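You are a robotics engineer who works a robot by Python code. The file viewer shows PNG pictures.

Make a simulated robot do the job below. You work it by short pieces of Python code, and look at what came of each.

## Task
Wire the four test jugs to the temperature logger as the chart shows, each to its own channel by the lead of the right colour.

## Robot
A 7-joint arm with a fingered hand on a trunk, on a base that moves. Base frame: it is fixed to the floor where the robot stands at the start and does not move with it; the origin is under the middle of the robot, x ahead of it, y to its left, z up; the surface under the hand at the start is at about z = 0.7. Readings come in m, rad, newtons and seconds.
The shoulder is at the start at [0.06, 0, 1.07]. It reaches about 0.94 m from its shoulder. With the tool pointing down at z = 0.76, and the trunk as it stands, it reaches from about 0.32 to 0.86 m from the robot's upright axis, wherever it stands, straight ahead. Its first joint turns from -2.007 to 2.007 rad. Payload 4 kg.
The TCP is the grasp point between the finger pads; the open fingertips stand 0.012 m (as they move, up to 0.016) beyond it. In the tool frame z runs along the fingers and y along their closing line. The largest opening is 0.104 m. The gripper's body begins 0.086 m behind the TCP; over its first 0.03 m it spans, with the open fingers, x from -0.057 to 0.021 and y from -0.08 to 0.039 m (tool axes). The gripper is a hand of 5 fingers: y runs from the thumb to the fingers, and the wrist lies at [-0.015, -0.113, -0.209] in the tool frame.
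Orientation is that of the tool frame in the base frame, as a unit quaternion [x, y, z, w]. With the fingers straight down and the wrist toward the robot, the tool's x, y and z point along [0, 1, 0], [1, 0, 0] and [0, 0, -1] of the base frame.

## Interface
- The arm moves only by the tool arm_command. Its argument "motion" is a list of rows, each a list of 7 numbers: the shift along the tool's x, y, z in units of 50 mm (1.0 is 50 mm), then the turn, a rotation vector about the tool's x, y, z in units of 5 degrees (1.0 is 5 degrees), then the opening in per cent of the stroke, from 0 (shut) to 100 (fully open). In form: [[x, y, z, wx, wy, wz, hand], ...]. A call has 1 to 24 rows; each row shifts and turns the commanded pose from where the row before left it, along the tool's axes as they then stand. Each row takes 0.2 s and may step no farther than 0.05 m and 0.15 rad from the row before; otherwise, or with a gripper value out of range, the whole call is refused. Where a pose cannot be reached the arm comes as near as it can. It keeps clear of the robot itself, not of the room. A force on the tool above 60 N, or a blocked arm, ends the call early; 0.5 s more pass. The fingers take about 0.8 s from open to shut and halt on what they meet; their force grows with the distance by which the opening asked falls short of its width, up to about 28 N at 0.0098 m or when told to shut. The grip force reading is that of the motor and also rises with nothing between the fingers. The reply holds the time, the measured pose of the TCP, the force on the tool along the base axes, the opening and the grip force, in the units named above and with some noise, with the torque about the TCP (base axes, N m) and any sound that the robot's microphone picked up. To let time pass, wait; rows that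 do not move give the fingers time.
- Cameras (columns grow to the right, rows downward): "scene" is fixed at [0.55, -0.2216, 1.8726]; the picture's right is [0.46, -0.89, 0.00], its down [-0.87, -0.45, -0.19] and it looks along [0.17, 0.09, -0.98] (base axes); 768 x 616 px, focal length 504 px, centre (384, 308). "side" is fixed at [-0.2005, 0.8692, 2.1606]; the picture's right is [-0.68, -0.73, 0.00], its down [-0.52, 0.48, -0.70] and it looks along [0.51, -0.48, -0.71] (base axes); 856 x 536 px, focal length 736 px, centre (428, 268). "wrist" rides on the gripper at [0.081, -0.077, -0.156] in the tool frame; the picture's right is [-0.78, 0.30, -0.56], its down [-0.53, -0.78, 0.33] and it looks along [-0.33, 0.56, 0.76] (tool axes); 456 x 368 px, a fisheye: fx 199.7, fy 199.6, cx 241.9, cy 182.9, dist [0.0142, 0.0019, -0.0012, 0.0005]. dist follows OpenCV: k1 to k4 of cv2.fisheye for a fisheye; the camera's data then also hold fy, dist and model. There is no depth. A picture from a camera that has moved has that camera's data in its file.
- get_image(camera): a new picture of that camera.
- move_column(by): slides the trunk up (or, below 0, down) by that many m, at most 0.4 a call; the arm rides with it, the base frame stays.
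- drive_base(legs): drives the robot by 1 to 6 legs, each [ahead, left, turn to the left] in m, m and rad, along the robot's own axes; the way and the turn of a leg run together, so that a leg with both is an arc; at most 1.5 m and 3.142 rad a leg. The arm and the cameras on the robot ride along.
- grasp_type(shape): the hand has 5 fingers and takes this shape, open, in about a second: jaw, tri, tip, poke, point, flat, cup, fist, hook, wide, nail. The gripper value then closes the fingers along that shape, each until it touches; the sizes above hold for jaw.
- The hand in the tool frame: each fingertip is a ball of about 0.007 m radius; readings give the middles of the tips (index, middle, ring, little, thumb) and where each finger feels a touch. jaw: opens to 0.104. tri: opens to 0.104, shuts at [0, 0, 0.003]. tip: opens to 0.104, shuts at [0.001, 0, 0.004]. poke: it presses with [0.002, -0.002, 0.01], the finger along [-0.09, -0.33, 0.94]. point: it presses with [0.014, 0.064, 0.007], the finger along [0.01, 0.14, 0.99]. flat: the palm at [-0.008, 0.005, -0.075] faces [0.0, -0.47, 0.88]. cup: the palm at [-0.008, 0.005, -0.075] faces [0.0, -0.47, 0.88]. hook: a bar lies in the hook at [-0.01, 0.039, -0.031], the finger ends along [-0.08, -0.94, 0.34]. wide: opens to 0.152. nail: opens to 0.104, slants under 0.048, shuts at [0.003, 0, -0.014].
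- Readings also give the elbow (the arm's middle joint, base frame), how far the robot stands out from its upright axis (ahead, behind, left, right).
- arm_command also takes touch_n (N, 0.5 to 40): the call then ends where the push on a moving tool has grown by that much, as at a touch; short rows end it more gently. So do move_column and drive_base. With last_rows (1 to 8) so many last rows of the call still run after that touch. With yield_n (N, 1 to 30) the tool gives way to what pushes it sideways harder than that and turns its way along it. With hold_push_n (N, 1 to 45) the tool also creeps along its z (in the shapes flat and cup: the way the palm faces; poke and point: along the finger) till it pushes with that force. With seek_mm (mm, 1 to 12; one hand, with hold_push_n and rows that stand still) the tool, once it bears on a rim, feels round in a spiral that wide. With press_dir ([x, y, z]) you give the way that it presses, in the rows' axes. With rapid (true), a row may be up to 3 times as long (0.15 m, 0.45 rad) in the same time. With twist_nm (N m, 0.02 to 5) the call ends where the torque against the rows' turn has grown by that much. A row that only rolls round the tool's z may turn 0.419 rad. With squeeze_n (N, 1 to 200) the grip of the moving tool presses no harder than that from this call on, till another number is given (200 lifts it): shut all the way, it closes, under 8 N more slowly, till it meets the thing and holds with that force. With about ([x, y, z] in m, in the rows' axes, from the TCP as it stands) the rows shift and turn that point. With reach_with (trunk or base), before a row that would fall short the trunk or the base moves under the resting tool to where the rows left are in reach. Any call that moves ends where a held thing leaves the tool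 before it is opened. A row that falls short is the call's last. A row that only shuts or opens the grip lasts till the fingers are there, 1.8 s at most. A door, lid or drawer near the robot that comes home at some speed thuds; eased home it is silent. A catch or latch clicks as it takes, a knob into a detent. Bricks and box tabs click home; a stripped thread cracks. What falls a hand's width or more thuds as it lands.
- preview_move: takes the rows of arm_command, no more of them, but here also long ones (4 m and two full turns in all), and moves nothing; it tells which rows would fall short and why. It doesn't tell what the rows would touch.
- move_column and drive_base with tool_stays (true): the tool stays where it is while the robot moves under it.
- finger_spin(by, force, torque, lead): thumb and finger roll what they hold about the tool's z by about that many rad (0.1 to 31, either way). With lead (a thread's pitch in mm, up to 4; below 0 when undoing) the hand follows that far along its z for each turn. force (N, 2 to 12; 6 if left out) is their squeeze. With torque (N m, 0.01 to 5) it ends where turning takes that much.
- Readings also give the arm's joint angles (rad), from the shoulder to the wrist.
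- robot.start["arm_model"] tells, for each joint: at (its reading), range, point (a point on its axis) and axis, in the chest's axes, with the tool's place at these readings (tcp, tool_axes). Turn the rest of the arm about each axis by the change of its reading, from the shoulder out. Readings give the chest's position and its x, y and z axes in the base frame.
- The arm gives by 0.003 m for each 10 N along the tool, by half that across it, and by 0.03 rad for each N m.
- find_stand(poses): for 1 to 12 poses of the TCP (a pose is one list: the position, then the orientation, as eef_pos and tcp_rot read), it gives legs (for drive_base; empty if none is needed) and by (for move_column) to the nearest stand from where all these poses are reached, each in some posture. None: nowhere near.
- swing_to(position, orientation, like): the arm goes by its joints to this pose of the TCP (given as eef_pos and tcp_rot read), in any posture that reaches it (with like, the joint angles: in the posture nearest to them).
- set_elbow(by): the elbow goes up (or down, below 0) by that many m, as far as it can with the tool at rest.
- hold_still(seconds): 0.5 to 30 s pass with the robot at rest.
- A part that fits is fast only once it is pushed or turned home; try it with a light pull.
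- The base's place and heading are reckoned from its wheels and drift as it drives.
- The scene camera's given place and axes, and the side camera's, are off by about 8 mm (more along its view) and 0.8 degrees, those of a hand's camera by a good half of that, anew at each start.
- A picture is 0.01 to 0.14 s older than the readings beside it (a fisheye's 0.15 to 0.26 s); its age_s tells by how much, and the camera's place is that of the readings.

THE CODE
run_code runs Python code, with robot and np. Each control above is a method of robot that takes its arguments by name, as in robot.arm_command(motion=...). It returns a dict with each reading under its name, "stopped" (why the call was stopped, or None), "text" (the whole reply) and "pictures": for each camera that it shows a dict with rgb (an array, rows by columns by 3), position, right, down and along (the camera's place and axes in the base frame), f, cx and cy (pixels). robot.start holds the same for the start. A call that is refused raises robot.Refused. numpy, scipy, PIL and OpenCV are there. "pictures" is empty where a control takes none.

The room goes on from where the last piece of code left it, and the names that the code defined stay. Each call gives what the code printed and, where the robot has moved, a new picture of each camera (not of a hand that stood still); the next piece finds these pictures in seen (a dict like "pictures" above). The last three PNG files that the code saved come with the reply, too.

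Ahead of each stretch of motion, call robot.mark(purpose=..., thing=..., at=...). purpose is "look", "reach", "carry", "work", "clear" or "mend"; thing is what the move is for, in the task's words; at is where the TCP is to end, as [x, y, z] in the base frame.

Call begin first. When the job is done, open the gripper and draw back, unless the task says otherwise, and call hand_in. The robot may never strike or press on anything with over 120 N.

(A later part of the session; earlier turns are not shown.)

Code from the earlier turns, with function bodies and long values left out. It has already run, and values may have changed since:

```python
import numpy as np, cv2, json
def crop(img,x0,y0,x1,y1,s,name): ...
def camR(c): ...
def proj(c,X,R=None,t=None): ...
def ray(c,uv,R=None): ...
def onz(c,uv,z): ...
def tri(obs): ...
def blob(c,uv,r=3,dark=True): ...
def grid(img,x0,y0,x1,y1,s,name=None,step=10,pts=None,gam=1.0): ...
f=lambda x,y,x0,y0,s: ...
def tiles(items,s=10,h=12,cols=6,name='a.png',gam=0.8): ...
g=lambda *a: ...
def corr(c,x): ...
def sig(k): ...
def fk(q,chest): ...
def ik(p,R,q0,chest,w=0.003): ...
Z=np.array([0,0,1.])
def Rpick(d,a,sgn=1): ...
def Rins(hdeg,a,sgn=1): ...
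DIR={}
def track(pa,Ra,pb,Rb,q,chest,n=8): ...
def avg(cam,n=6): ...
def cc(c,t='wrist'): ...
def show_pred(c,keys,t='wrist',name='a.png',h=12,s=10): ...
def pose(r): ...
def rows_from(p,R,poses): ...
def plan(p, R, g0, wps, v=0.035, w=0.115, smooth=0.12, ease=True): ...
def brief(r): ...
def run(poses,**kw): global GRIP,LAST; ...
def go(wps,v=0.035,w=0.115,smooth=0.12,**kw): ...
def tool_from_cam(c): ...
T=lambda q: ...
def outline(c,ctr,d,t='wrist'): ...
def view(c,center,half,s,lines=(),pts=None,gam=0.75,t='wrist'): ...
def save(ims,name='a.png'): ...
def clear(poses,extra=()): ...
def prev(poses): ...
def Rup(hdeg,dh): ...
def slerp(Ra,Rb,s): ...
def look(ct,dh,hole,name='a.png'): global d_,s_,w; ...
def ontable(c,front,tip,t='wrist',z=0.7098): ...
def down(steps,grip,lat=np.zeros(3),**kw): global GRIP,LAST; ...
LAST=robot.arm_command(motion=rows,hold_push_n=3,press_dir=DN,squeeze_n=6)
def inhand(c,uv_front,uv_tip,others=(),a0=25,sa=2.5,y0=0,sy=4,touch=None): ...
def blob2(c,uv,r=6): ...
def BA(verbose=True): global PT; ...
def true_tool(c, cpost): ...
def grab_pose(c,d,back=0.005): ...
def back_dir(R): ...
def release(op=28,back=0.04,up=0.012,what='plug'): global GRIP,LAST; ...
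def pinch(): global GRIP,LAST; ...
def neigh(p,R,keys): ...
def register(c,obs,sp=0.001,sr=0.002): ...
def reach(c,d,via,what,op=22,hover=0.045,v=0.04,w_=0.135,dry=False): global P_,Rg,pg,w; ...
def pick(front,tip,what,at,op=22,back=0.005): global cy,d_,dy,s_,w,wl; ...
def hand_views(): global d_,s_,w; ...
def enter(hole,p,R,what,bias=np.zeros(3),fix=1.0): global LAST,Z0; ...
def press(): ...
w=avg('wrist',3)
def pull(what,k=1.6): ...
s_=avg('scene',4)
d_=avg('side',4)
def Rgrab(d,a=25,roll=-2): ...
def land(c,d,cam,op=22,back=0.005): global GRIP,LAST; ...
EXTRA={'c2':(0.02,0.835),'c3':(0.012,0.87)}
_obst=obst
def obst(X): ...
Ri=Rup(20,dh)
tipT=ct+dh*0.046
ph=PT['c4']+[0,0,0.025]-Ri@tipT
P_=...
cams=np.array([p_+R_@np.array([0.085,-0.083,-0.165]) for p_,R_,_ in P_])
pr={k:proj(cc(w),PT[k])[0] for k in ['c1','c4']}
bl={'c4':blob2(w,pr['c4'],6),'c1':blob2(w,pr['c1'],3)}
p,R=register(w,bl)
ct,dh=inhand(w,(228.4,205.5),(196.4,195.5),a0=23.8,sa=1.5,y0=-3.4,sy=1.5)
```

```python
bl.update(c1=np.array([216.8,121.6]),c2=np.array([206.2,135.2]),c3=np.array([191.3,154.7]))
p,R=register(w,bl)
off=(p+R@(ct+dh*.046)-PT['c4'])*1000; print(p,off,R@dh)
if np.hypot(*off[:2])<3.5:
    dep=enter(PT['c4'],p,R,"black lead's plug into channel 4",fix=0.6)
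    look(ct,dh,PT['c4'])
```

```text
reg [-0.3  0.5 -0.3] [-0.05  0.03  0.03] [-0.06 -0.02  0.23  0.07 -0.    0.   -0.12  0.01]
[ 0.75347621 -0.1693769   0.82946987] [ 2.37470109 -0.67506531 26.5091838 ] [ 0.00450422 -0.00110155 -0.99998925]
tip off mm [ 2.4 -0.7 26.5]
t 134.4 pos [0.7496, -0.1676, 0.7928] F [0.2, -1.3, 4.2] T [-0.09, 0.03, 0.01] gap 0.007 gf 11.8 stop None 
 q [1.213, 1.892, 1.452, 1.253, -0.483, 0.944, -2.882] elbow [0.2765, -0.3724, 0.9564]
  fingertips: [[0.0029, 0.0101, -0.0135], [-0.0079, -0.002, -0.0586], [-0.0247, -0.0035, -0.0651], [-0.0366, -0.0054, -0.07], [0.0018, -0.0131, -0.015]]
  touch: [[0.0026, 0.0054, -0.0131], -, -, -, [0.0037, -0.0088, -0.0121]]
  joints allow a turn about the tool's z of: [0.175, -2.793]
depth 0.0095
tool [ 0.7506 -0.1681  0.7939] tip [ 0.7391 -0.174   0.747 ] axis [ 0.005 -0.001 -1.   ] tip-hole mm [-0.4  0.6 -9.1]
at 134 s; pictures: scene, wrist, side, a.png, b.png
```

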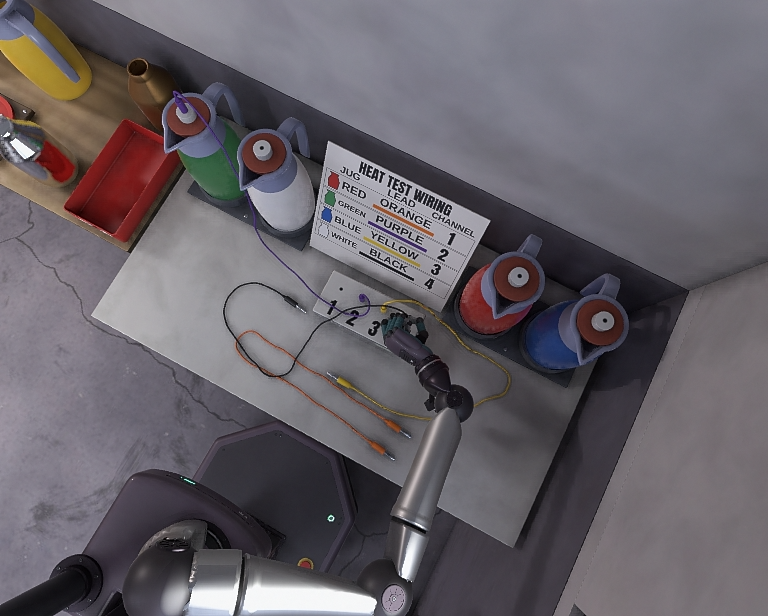

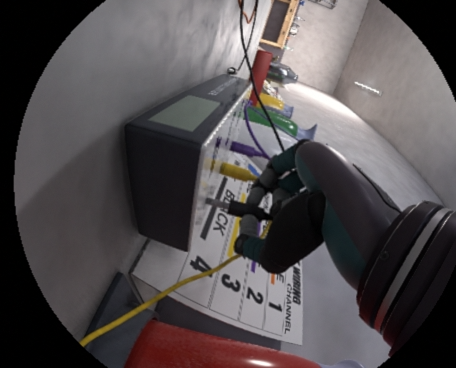

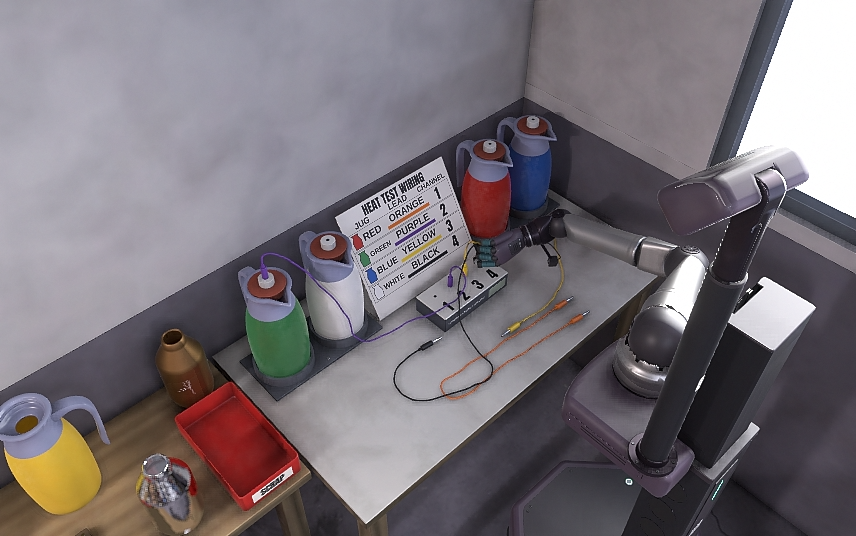

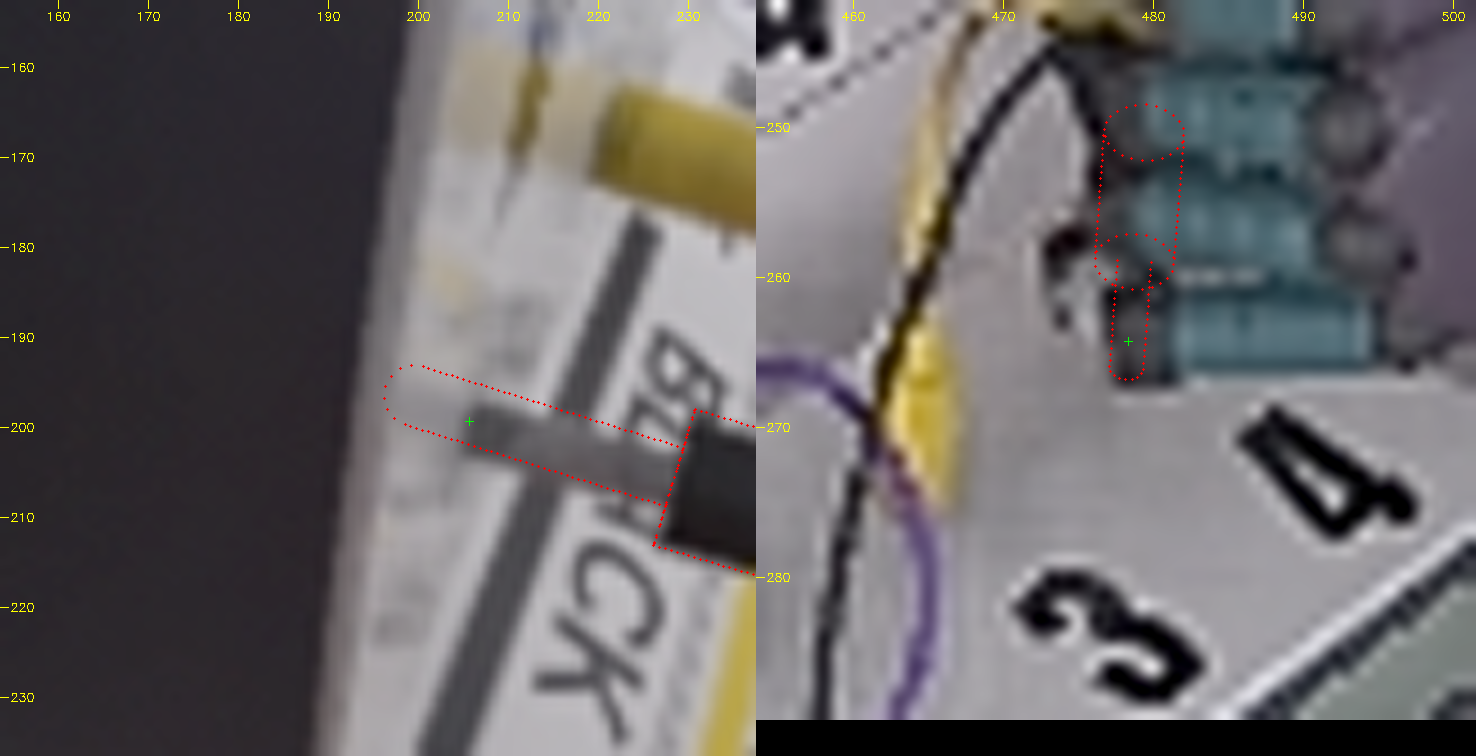

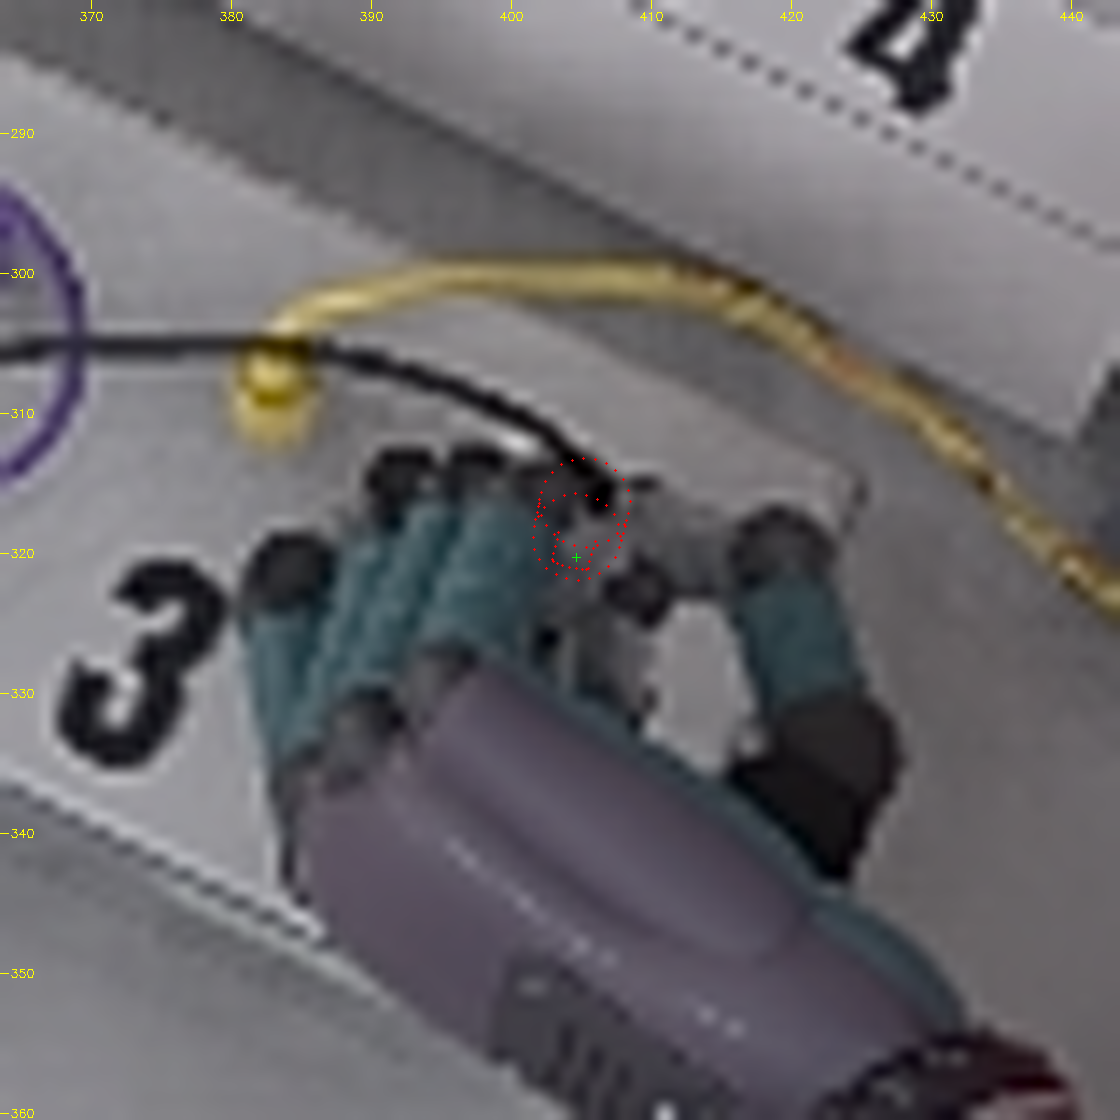

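```python
def press(lat=(0,0)):
    down([0.003]*5+[0.002]*11,0,lat=np.array([lat[0],lat[1],0.]),touch_n=max(14.0,18.0-max(0,LAST['contact_force'][2])*0.7),squeeze_n=27)
    print('depth',round(Z0-LAST['eef_pos'][2],4))
press((0.0008,-0.0007))
if 'snap' in LAST['text']: pull("black plug in channel 4")
s_=avg('scene',4); d_=avg('side',4)
grid(s_['rgb'],210,260,440,480,6,'a.png',gam=0.8)
grid(d_['rgb'],380,240,600,420,6,'b.png',gam=0.8)
```

```text
t 137.9 pos [0.7513, -0.1694, 0.7705] F [-1.7, -3.0, 1.8] T [-0.01, 0.01, 0.02] gap 0.0058 gf 26.5 stop stopped in row 15: the force on the tool changed by as much as was asked; the commanded pose now lies on the row's line, as far along as the tool got 
 q [1.201, 1.927, 1.443, 1.21, -0.485, 0.955, -2.925] elbow [0.2749, -0.3654, 0.9442]
  fingertips: [[0.003, 0.0097, -0.0131], [-0.0079, -0.002, -0.0586], [-0.0247, -0.0035, -0.0651], [-0.0366, -0.0054, -0.07], [0.0009, -0.0133, -0.0164]]
  touch: [[0.0032, 0.0042, -0.0109], -, -, -, [0.0037, -0.0077, -0.0113]]
  joints allow a turn about the tool's z of: [0.0, -2.618]
  heard: snap
  stopped in row 15: the force on the tool changed by as much as was asked; the commanded pose now lies on the row's line, as far along as the tool got
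depth 0.0318
t 138.7 pos [0.7505, -0.169, 0.7721] F [0.9, -2.3, -4.6] T [-0.01, -0.04, 0.07] gap 0.0054 gf 26.9 stop None 
 q [1.204, 1.925, 1.443, 1.215, -0.485, 0.953, -2.925] elbow [0.2737, -0.3693, 0.949]
  mean force: [-0.11, -2.47, -3.79]
  fingertips: [[0.003, 0.0097, -0.0131], [-0.0079, -0.002, -0.0586], [-0.0247, -0.0035, -0.0651], [-0.0366, -0.0054, -0.07], [0.0018, -0.0129, -0.0153]]
  touch: [[0.0026, 0.005, -0.0113], -, -, -, [0.0054, -0.0073, -0.0115]]
  joints allow a turn about the tool's z of: [0.0, -2.618]
at 139 s; pictures: scene, wrist, side, a.png, b.png
```

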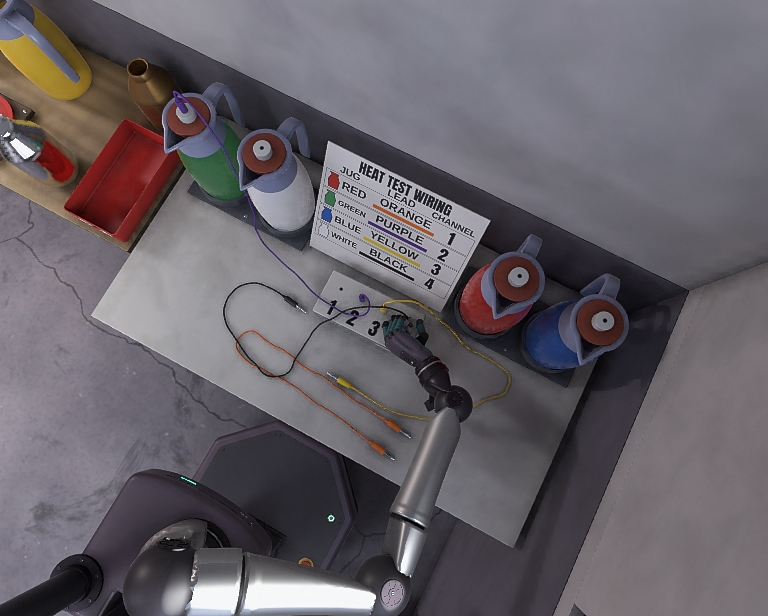

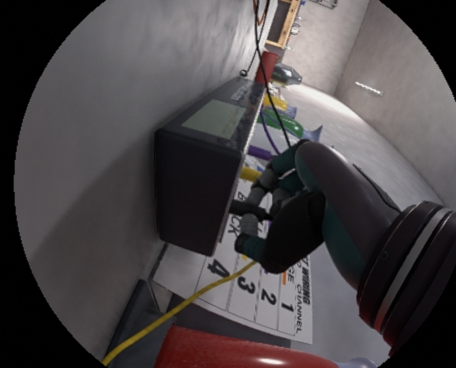

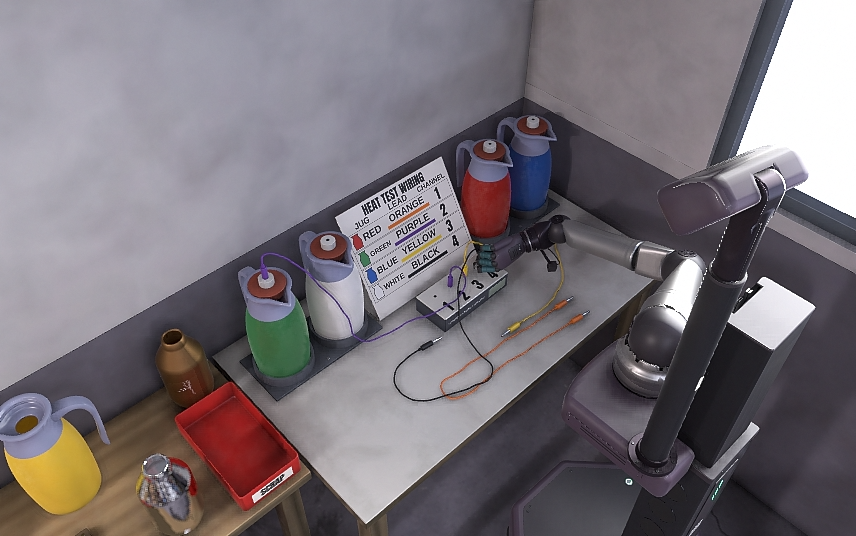

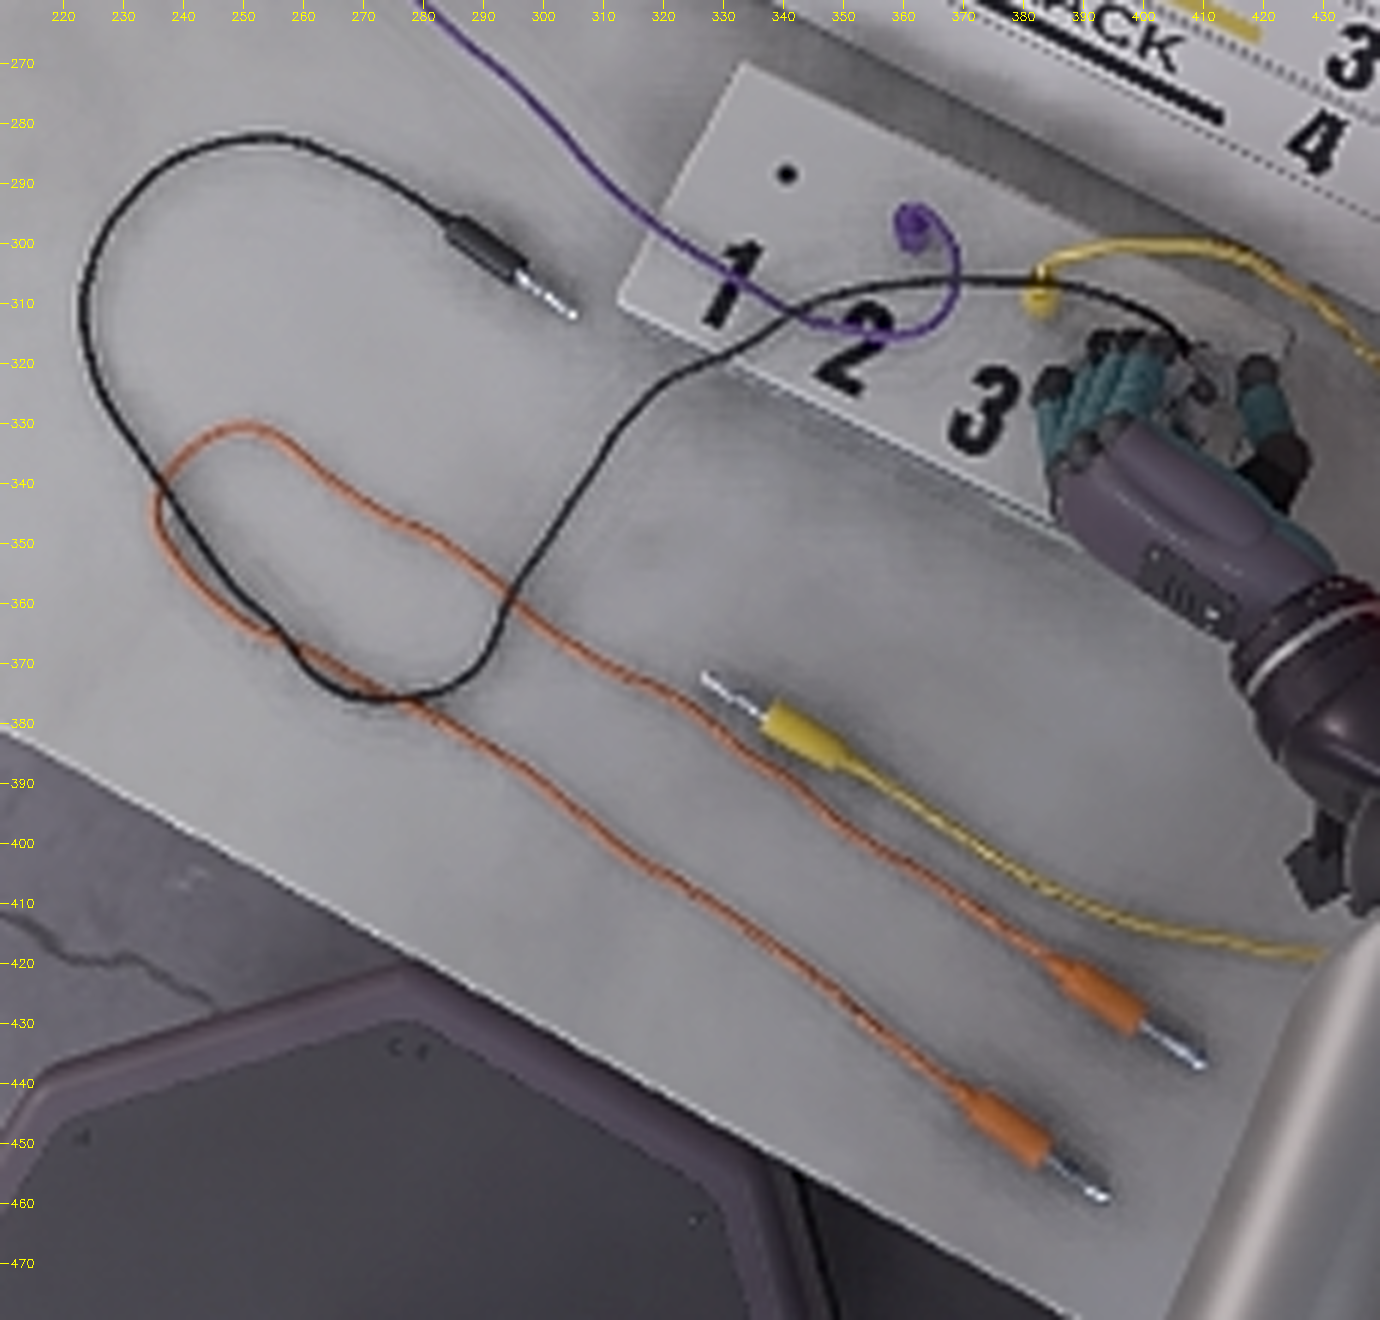

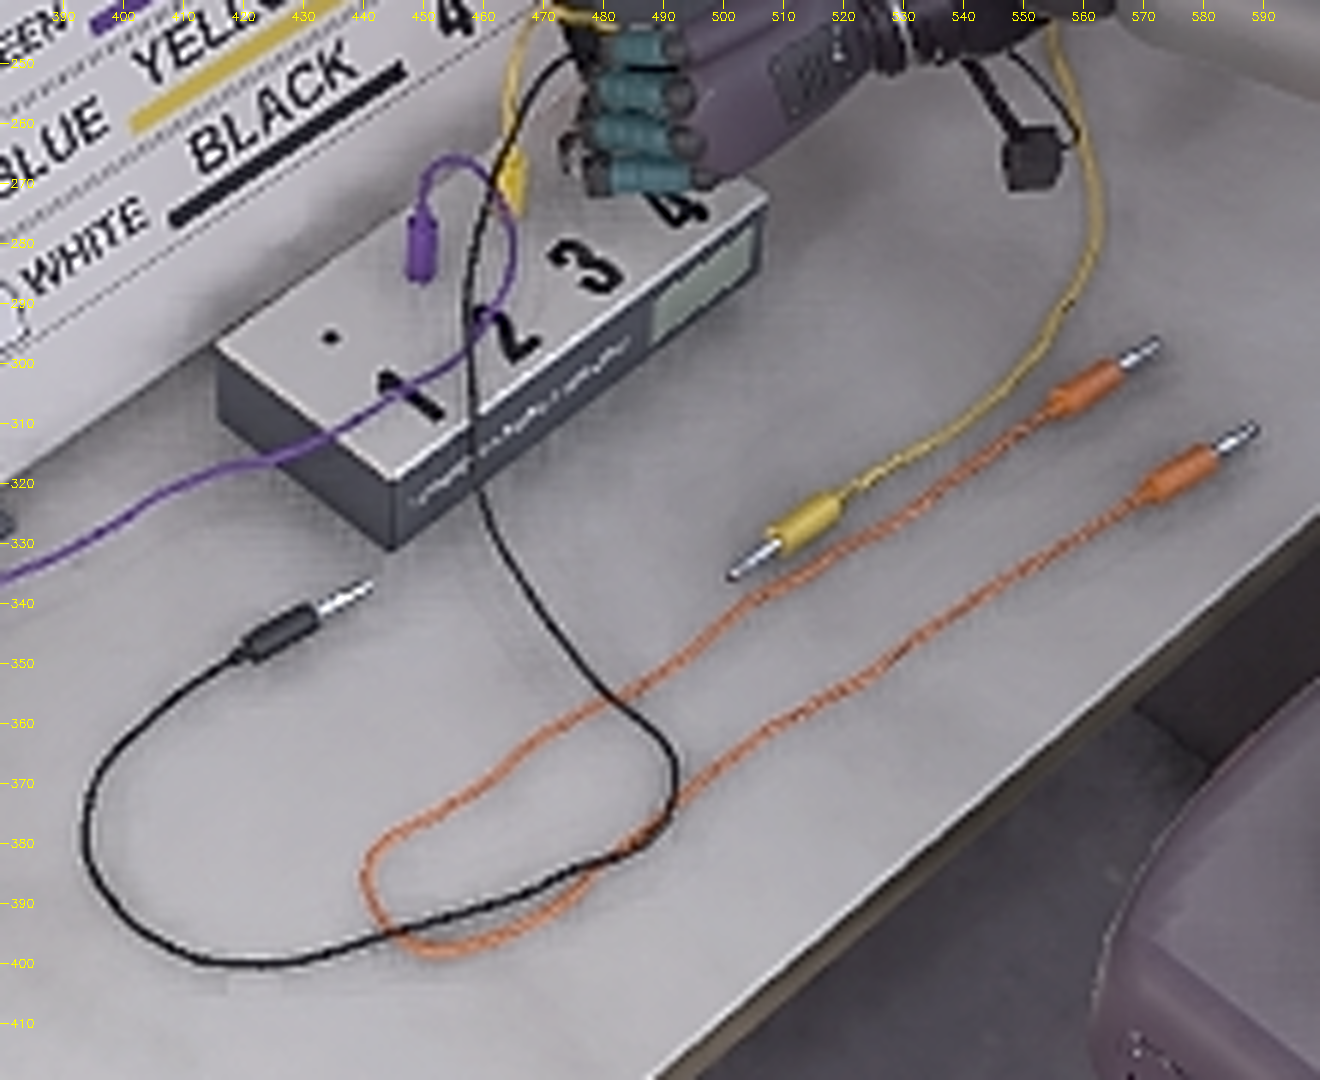

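```python
cy,dy=PT['oA'].copy(),DIR['oA']
pg,Rg=grab_pose(cy,dy,0.007); p,R=pose(LAST); b=back_dir(R)
EXTRA['c4']=(0.012,0.85)
wps=[(p+b*0.04+[0,0,0.012],R,28),(np.array([0.66,-0.215,0.85]),slerp(R,Rg,0.1),26),(np.array([0.54,-0.26,0.85]),slerp(R,Rg,0.7),24),(pg+[0,0,0.085],Rg,22),(pg+[0,0,0.045],Rg,22),(pg,Rg,22)]
P_=plan(p,R,28,wps,v=0.04,w=0.135,smooth=0.05); clear(P_[3:-2]); prev(P_)
Ri=Rup(-18,dh); ph=PT['c1']+[0,0,0.025]-Ri@(ct+dh*.046)
prev(wps+[(pg+[0,0,0.1],Rg,0),(np.array([0.62,-0.08,0.88]),slerp(Rg,Ri,0.7),0),(ph,Ri,0),(ph-[0,0,0.065],Ri,0)])
save([view(s_,cy,25,16,outline(s_,cy,dy,'scene'),t='scene'),view(d_,cy,25,16,outline(d_,cy,dy,'side'),t='side')])
```

```text
rows 15 near: {}
every row is in reach
every row is in reach
at 139 s; pictures: scene, wrist, side, a.png
```

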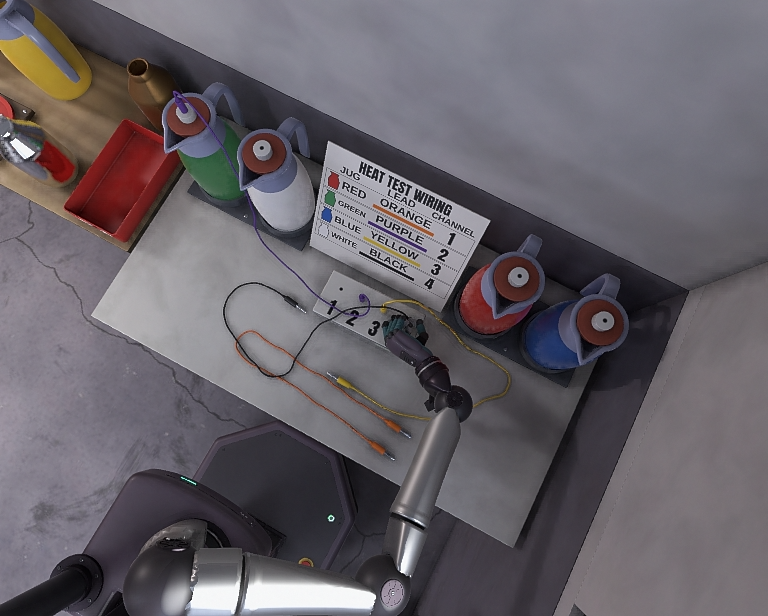

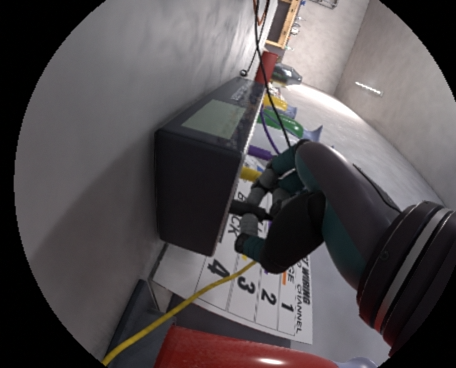

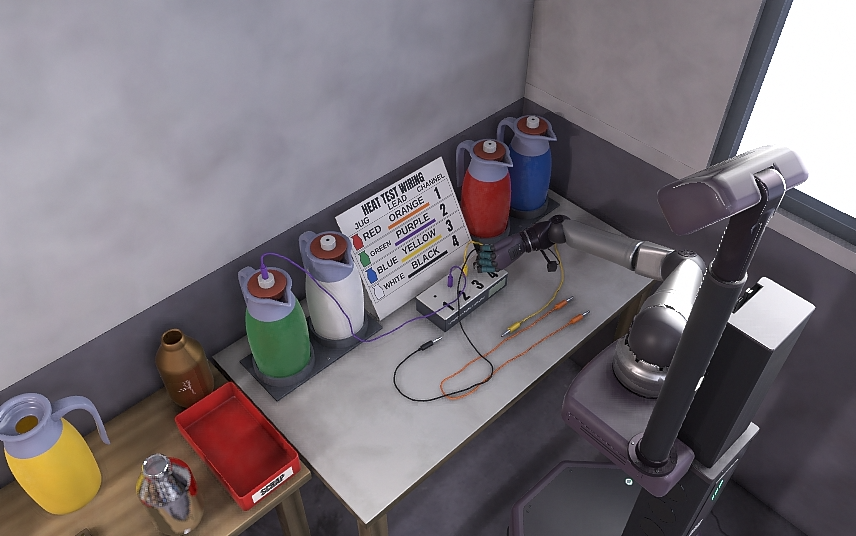

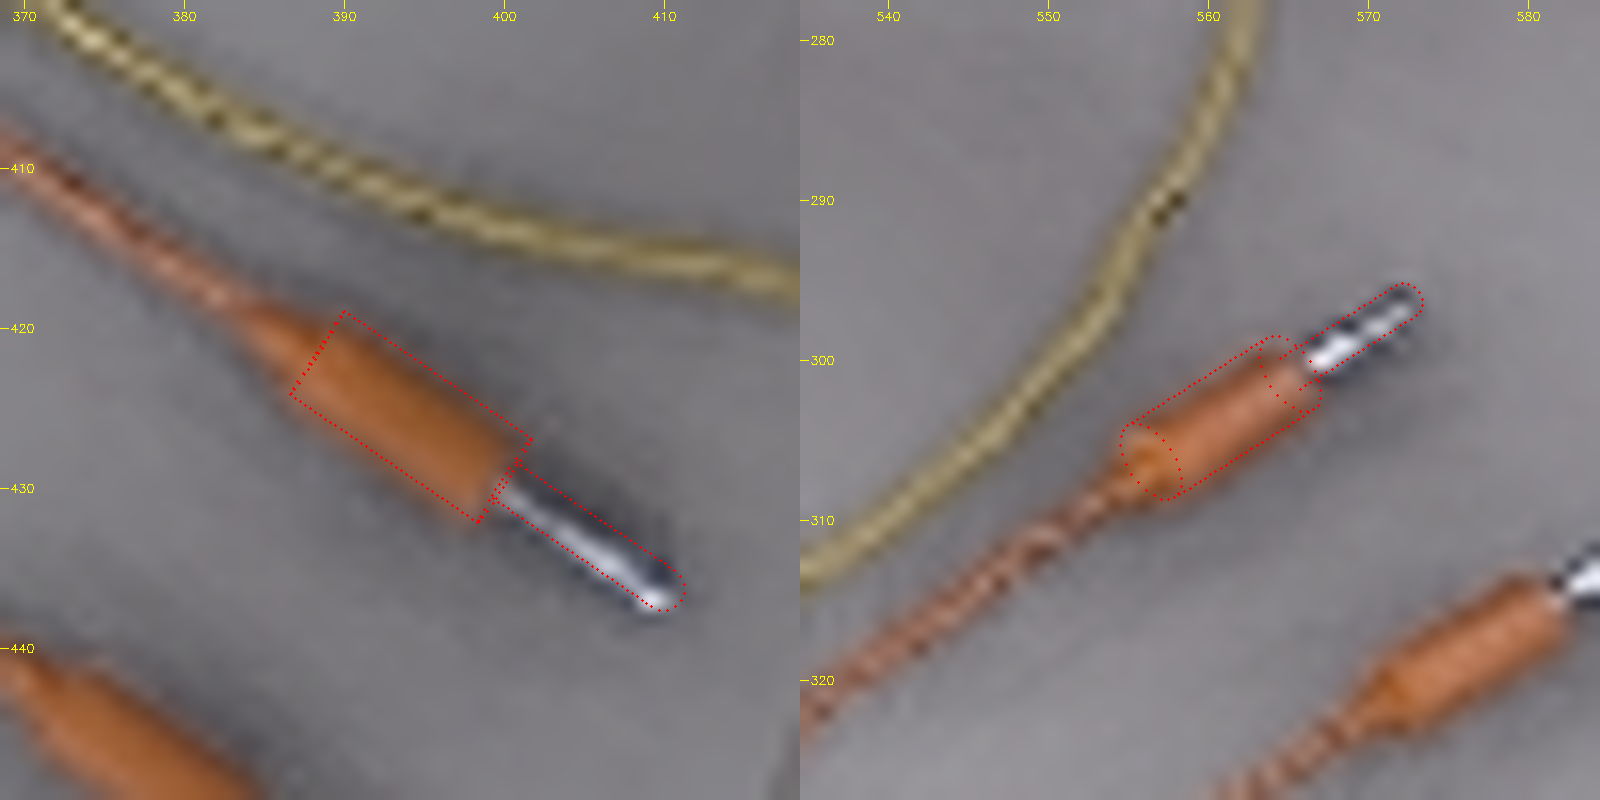

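```python
release(what="black plug in channel 4",op=26)
w10=avg('wrist',3)
cy=cy+[-0.0005,0,0]; dy=np.array([-0.1,-0.995,0])
reach(cy+[0,0.002,0],dy,[((0.66,-0.215,0.85),0.1),((0.54,-0.26,0.85),0.7)],"orange lead's plug",op=19)
save([view(w10,PT['c4']+[0,0,0.015],42,8,outline(w10,PT['c4']+[0,0,0.016],-Z))],'b.png')
```

```text
t 141.4 pos [0.7123, -0.184, 0.7863] F [0.2, 0.0, 0.0] T [0.01, 0.03, -0.01] gap 0.0281 gf 0.1 stop None 
 q [1.328, 1.922, 1.435, 1.335, -0.525, 0.962, -2.889] elbow [0.238, -0.3798, 0.95]
  fingertips: [[0.0025, 0.0205, -0.0135], [-0.0079, -0.004, -0.0481], [-0.0256, -0.007, -0.0543], [-0.0365, -0.0075, -0.0622], [0.0024, -0.0217, -0.0148]]
  joints allow a turn about the tool's z of: [0.175, -2.618]
 rows 4 err mm [-1.1 -0.2  2.2] deg [ 0.06  0.01 -0.09]
rows 17 near: {}
every row is in reach
t 145.4 pos [0.5187, -0.2616, 0.7398] F [0.5, -0.3, -0.6] T [0.01, 0.01, -0.01] gap 0.0209 gf 0.0 stop None 
 q [0.771, 1.37, 0.848, 1.454, -1.15, 1.688, -2.438] elbow [0.4052, -0.3013, 1.1361]
  fingertips: [[0.0038, 0.0166, -0.0142], [-0.0082, -0.0043, -0.0472], [-0.0256, -0.007, -0.0543], [-0.0363, -0.0078, -0.0619], [0.0014, -0.0176, -0.0148]]
  joints allow a turn about the tool's z of: [2.269, -0.873]
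 rows 17 err mm [-0.9  1.8  0.8] deg [ 0.21 -0.   -0.19]
at 145 s; pictures: scene, wrist, side, a.png, b.png
```

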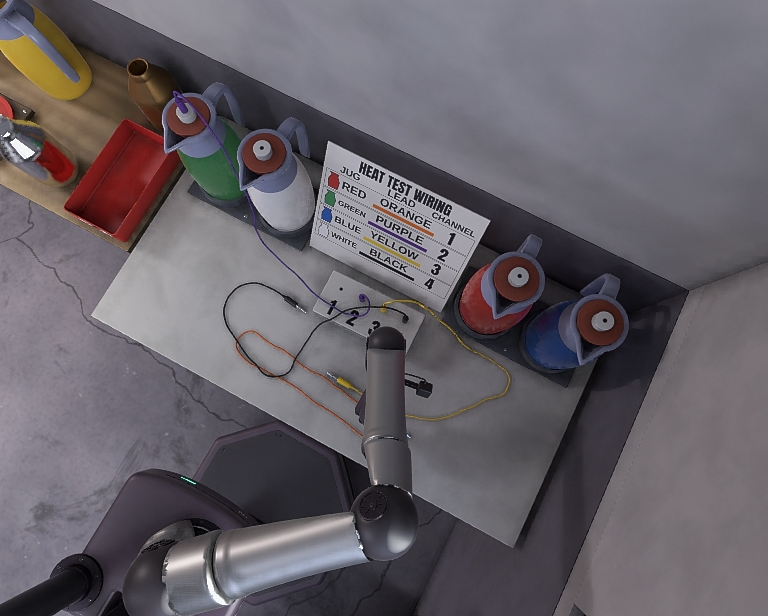

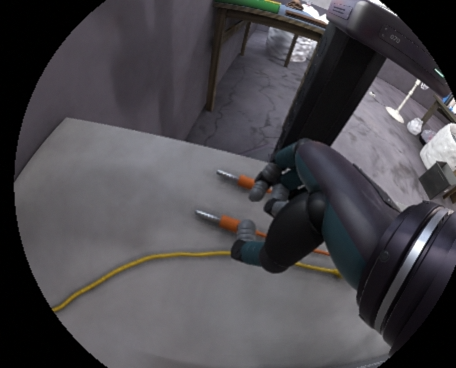

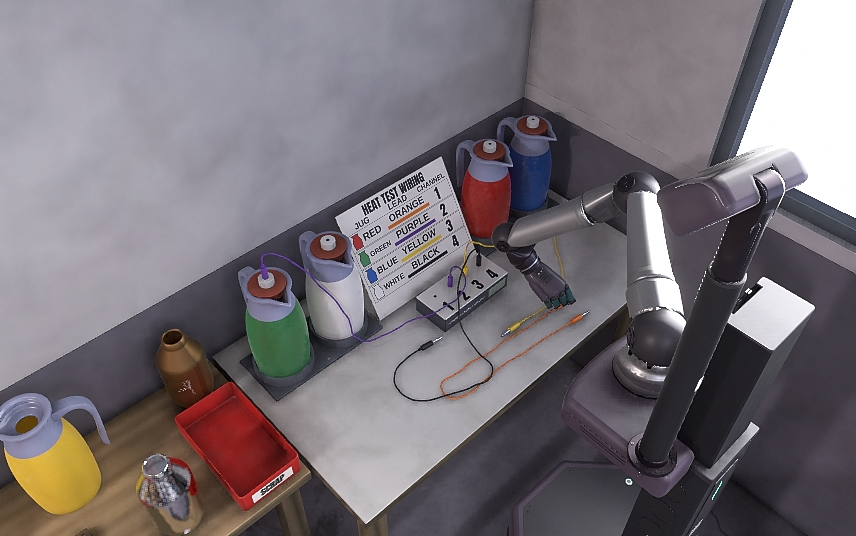

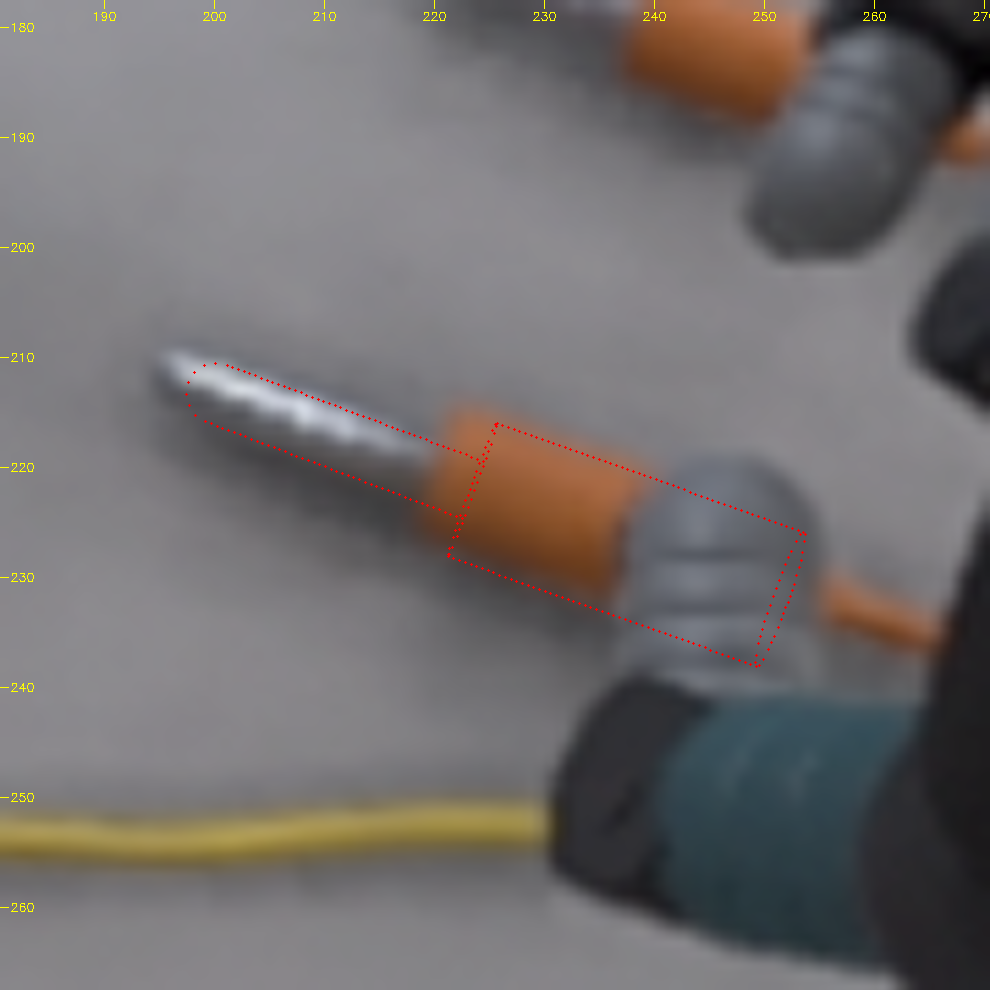

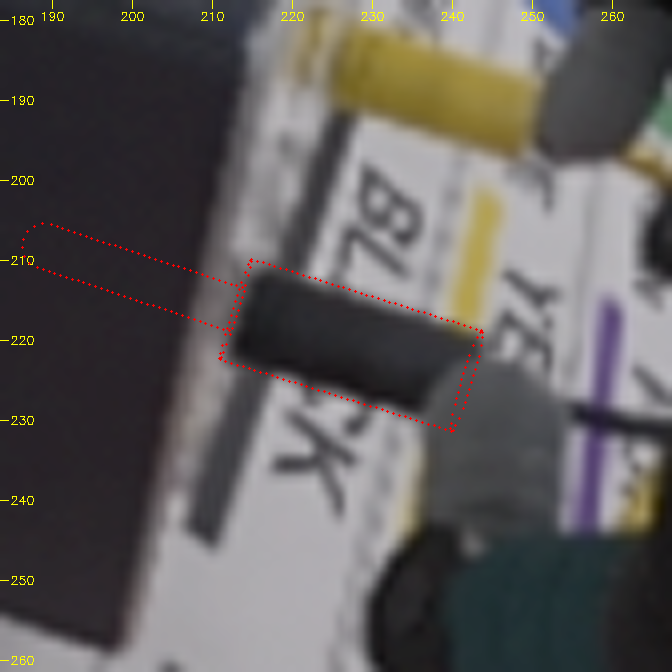

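```python
pick((220.0,220.2),(194.3,211.0),"orange lead's plug to channel 1",PT['c1']+[0.012,0,0.02],op=19,back=0.007)
```

```text
ctr [ 0.5198 -0.269   0.7085] dir [-0.078 -0.997  0.   ] pin 0.0298
shift mm [ -2.1  -1.7 -44.3]
t 146.8 pos [0.5183, -0.2626, 0.698] F [0.0, -0.5, 0.9] T [0.0, -0.03, 0.02] gap 0.0209 gf 0.0 stop None 
 q [0.745, 1.45, 0.805, 1.408, -1.197, 1.646, -2.445] elbow [0.4136, -0.2962, 1.107]
  fingertips: [[0.0038, 0.0166, -0.0142], [-0.0082, -0.0043, -0.0472], [-0.0256, -0.007, -0.0543], [-0.0363, -0.0078, -0.0619], [0.0014, -0.0176, -0.0148]]
  joints allow a turn about the tool's z of: [2.094, -0.873]
t 148.2 pos [0.5171, -0.2636, 0.6967] F [0.1, 0.8, 0.4] T [0.0, -0.04, 0.02] gap 0.0206 gf 0.0 stop stopped in row 4: the force on the tool changed by as much as was asked; the commanded pose now lies on the row's line, as far along as the tool got 
 q [0.745, 1.454, 0.801, 1.407, -1.201, 1.641, -2.445] elbow [0.4135, -0.2962, 1.1062]
  fingertips: [[0.0038, 0.0166, -0.0142], [-0.0082, -0.0043, -0.0472], [-0.0256, -0.007, -0.0543], [-0.0363, -0.0078, -0.0619], [0.0025, -0.0179, -0.0156]]
  joints allow a turn about the tool's z of: [2.094, -0.873]
  stopped in row 4: the force on the tool changed by as much as was asked; the commanded pose now lies on the row's line, as far along as the tool got
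t 150.2 pos [0.5181, -0.2642, 0.6943] F [0.2, -1.1, 3.1] T [0.0, -0.05, -0.02] gap 0.0087 gf 6.0 stop None 
 q [0.744, 1.456, 0.799, 1.403, -1.199, 1.641, -2.445] elbow [0.4155, -0.2966, 1.1071]
  mean force: [-0.29, -0.3, 2.08]
  fingertips: [[0.0041, 0.0097, -0.0137], [-0.0072, -0.003, -0.0558], [-0.0243, -0.0077, -0.0634], [-0.0357, -0.0083, -0.0695], [0.0025, -0.0131, -0.0147]]
  touch: [[0.0034, 0.005, -0.0133], -, -, -, [0.002, -0.0082, -0.0145]]
  joints allow a turn about the tool's z of: [2.094, -0.873]
t 152.0 pos [0.5181, -0.2645, 0.7131] F [0.5, 0.1, 0.2] T [-0.03, 0.02, 0.0] gap 0.0084 gf 5.8 stop None 
 q [0.75, 1.415, 0.81, 1.428, -1.178, 1.656, -2.45] elbow [0.4099, -0.2973, 1.1206]
  fingertips: [[0.0041, 0.0097, -0.0137], [-0.0083, -0.0019, -0.0578], [-0.0252, -0.0052, -0.0651], [-0.0366, -0.0062, -0.0709], [0.0012, -0.0131, -0.0153]]
  touch: [[0.003, 0.0064, -0.0114], -, -, -, [0.0022, -0.0084, -0.0133]]
  joints allow a turn about the tool's z of: [2.094, -0.873]
t 153.1 pos [0.5177, -0.2647, 0.7373] F [-0.1, 0.4, -0.5] T [0.0, 0.01, 0.03] gap 0.0075 gf 13.9 stop None 
 q [0.764, 1.36, 0.826, 1.463, -1.148, 1.677, -2.456] elbow [0.403, -0.2973, 1.1436]
  fingertips: [[0.0029, 0.0102, -0.0139], [-0.0083, -0.0019, -0.0578], [-0.0252, -0.0043, -0.065], [-0.0366, -0.0062, -0.0709], [0.0033, -0.0125, -0.0148]]
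  touch: [[0.0015, 0.006, -0.0111], -, -, -, [0.0035, -0.0076, -0.0121]]
  joints allow a turn about the tool's z of: [2.269, -0.873]
at 153 s; pictures: scene, wrist, side, a.png, b.png
```

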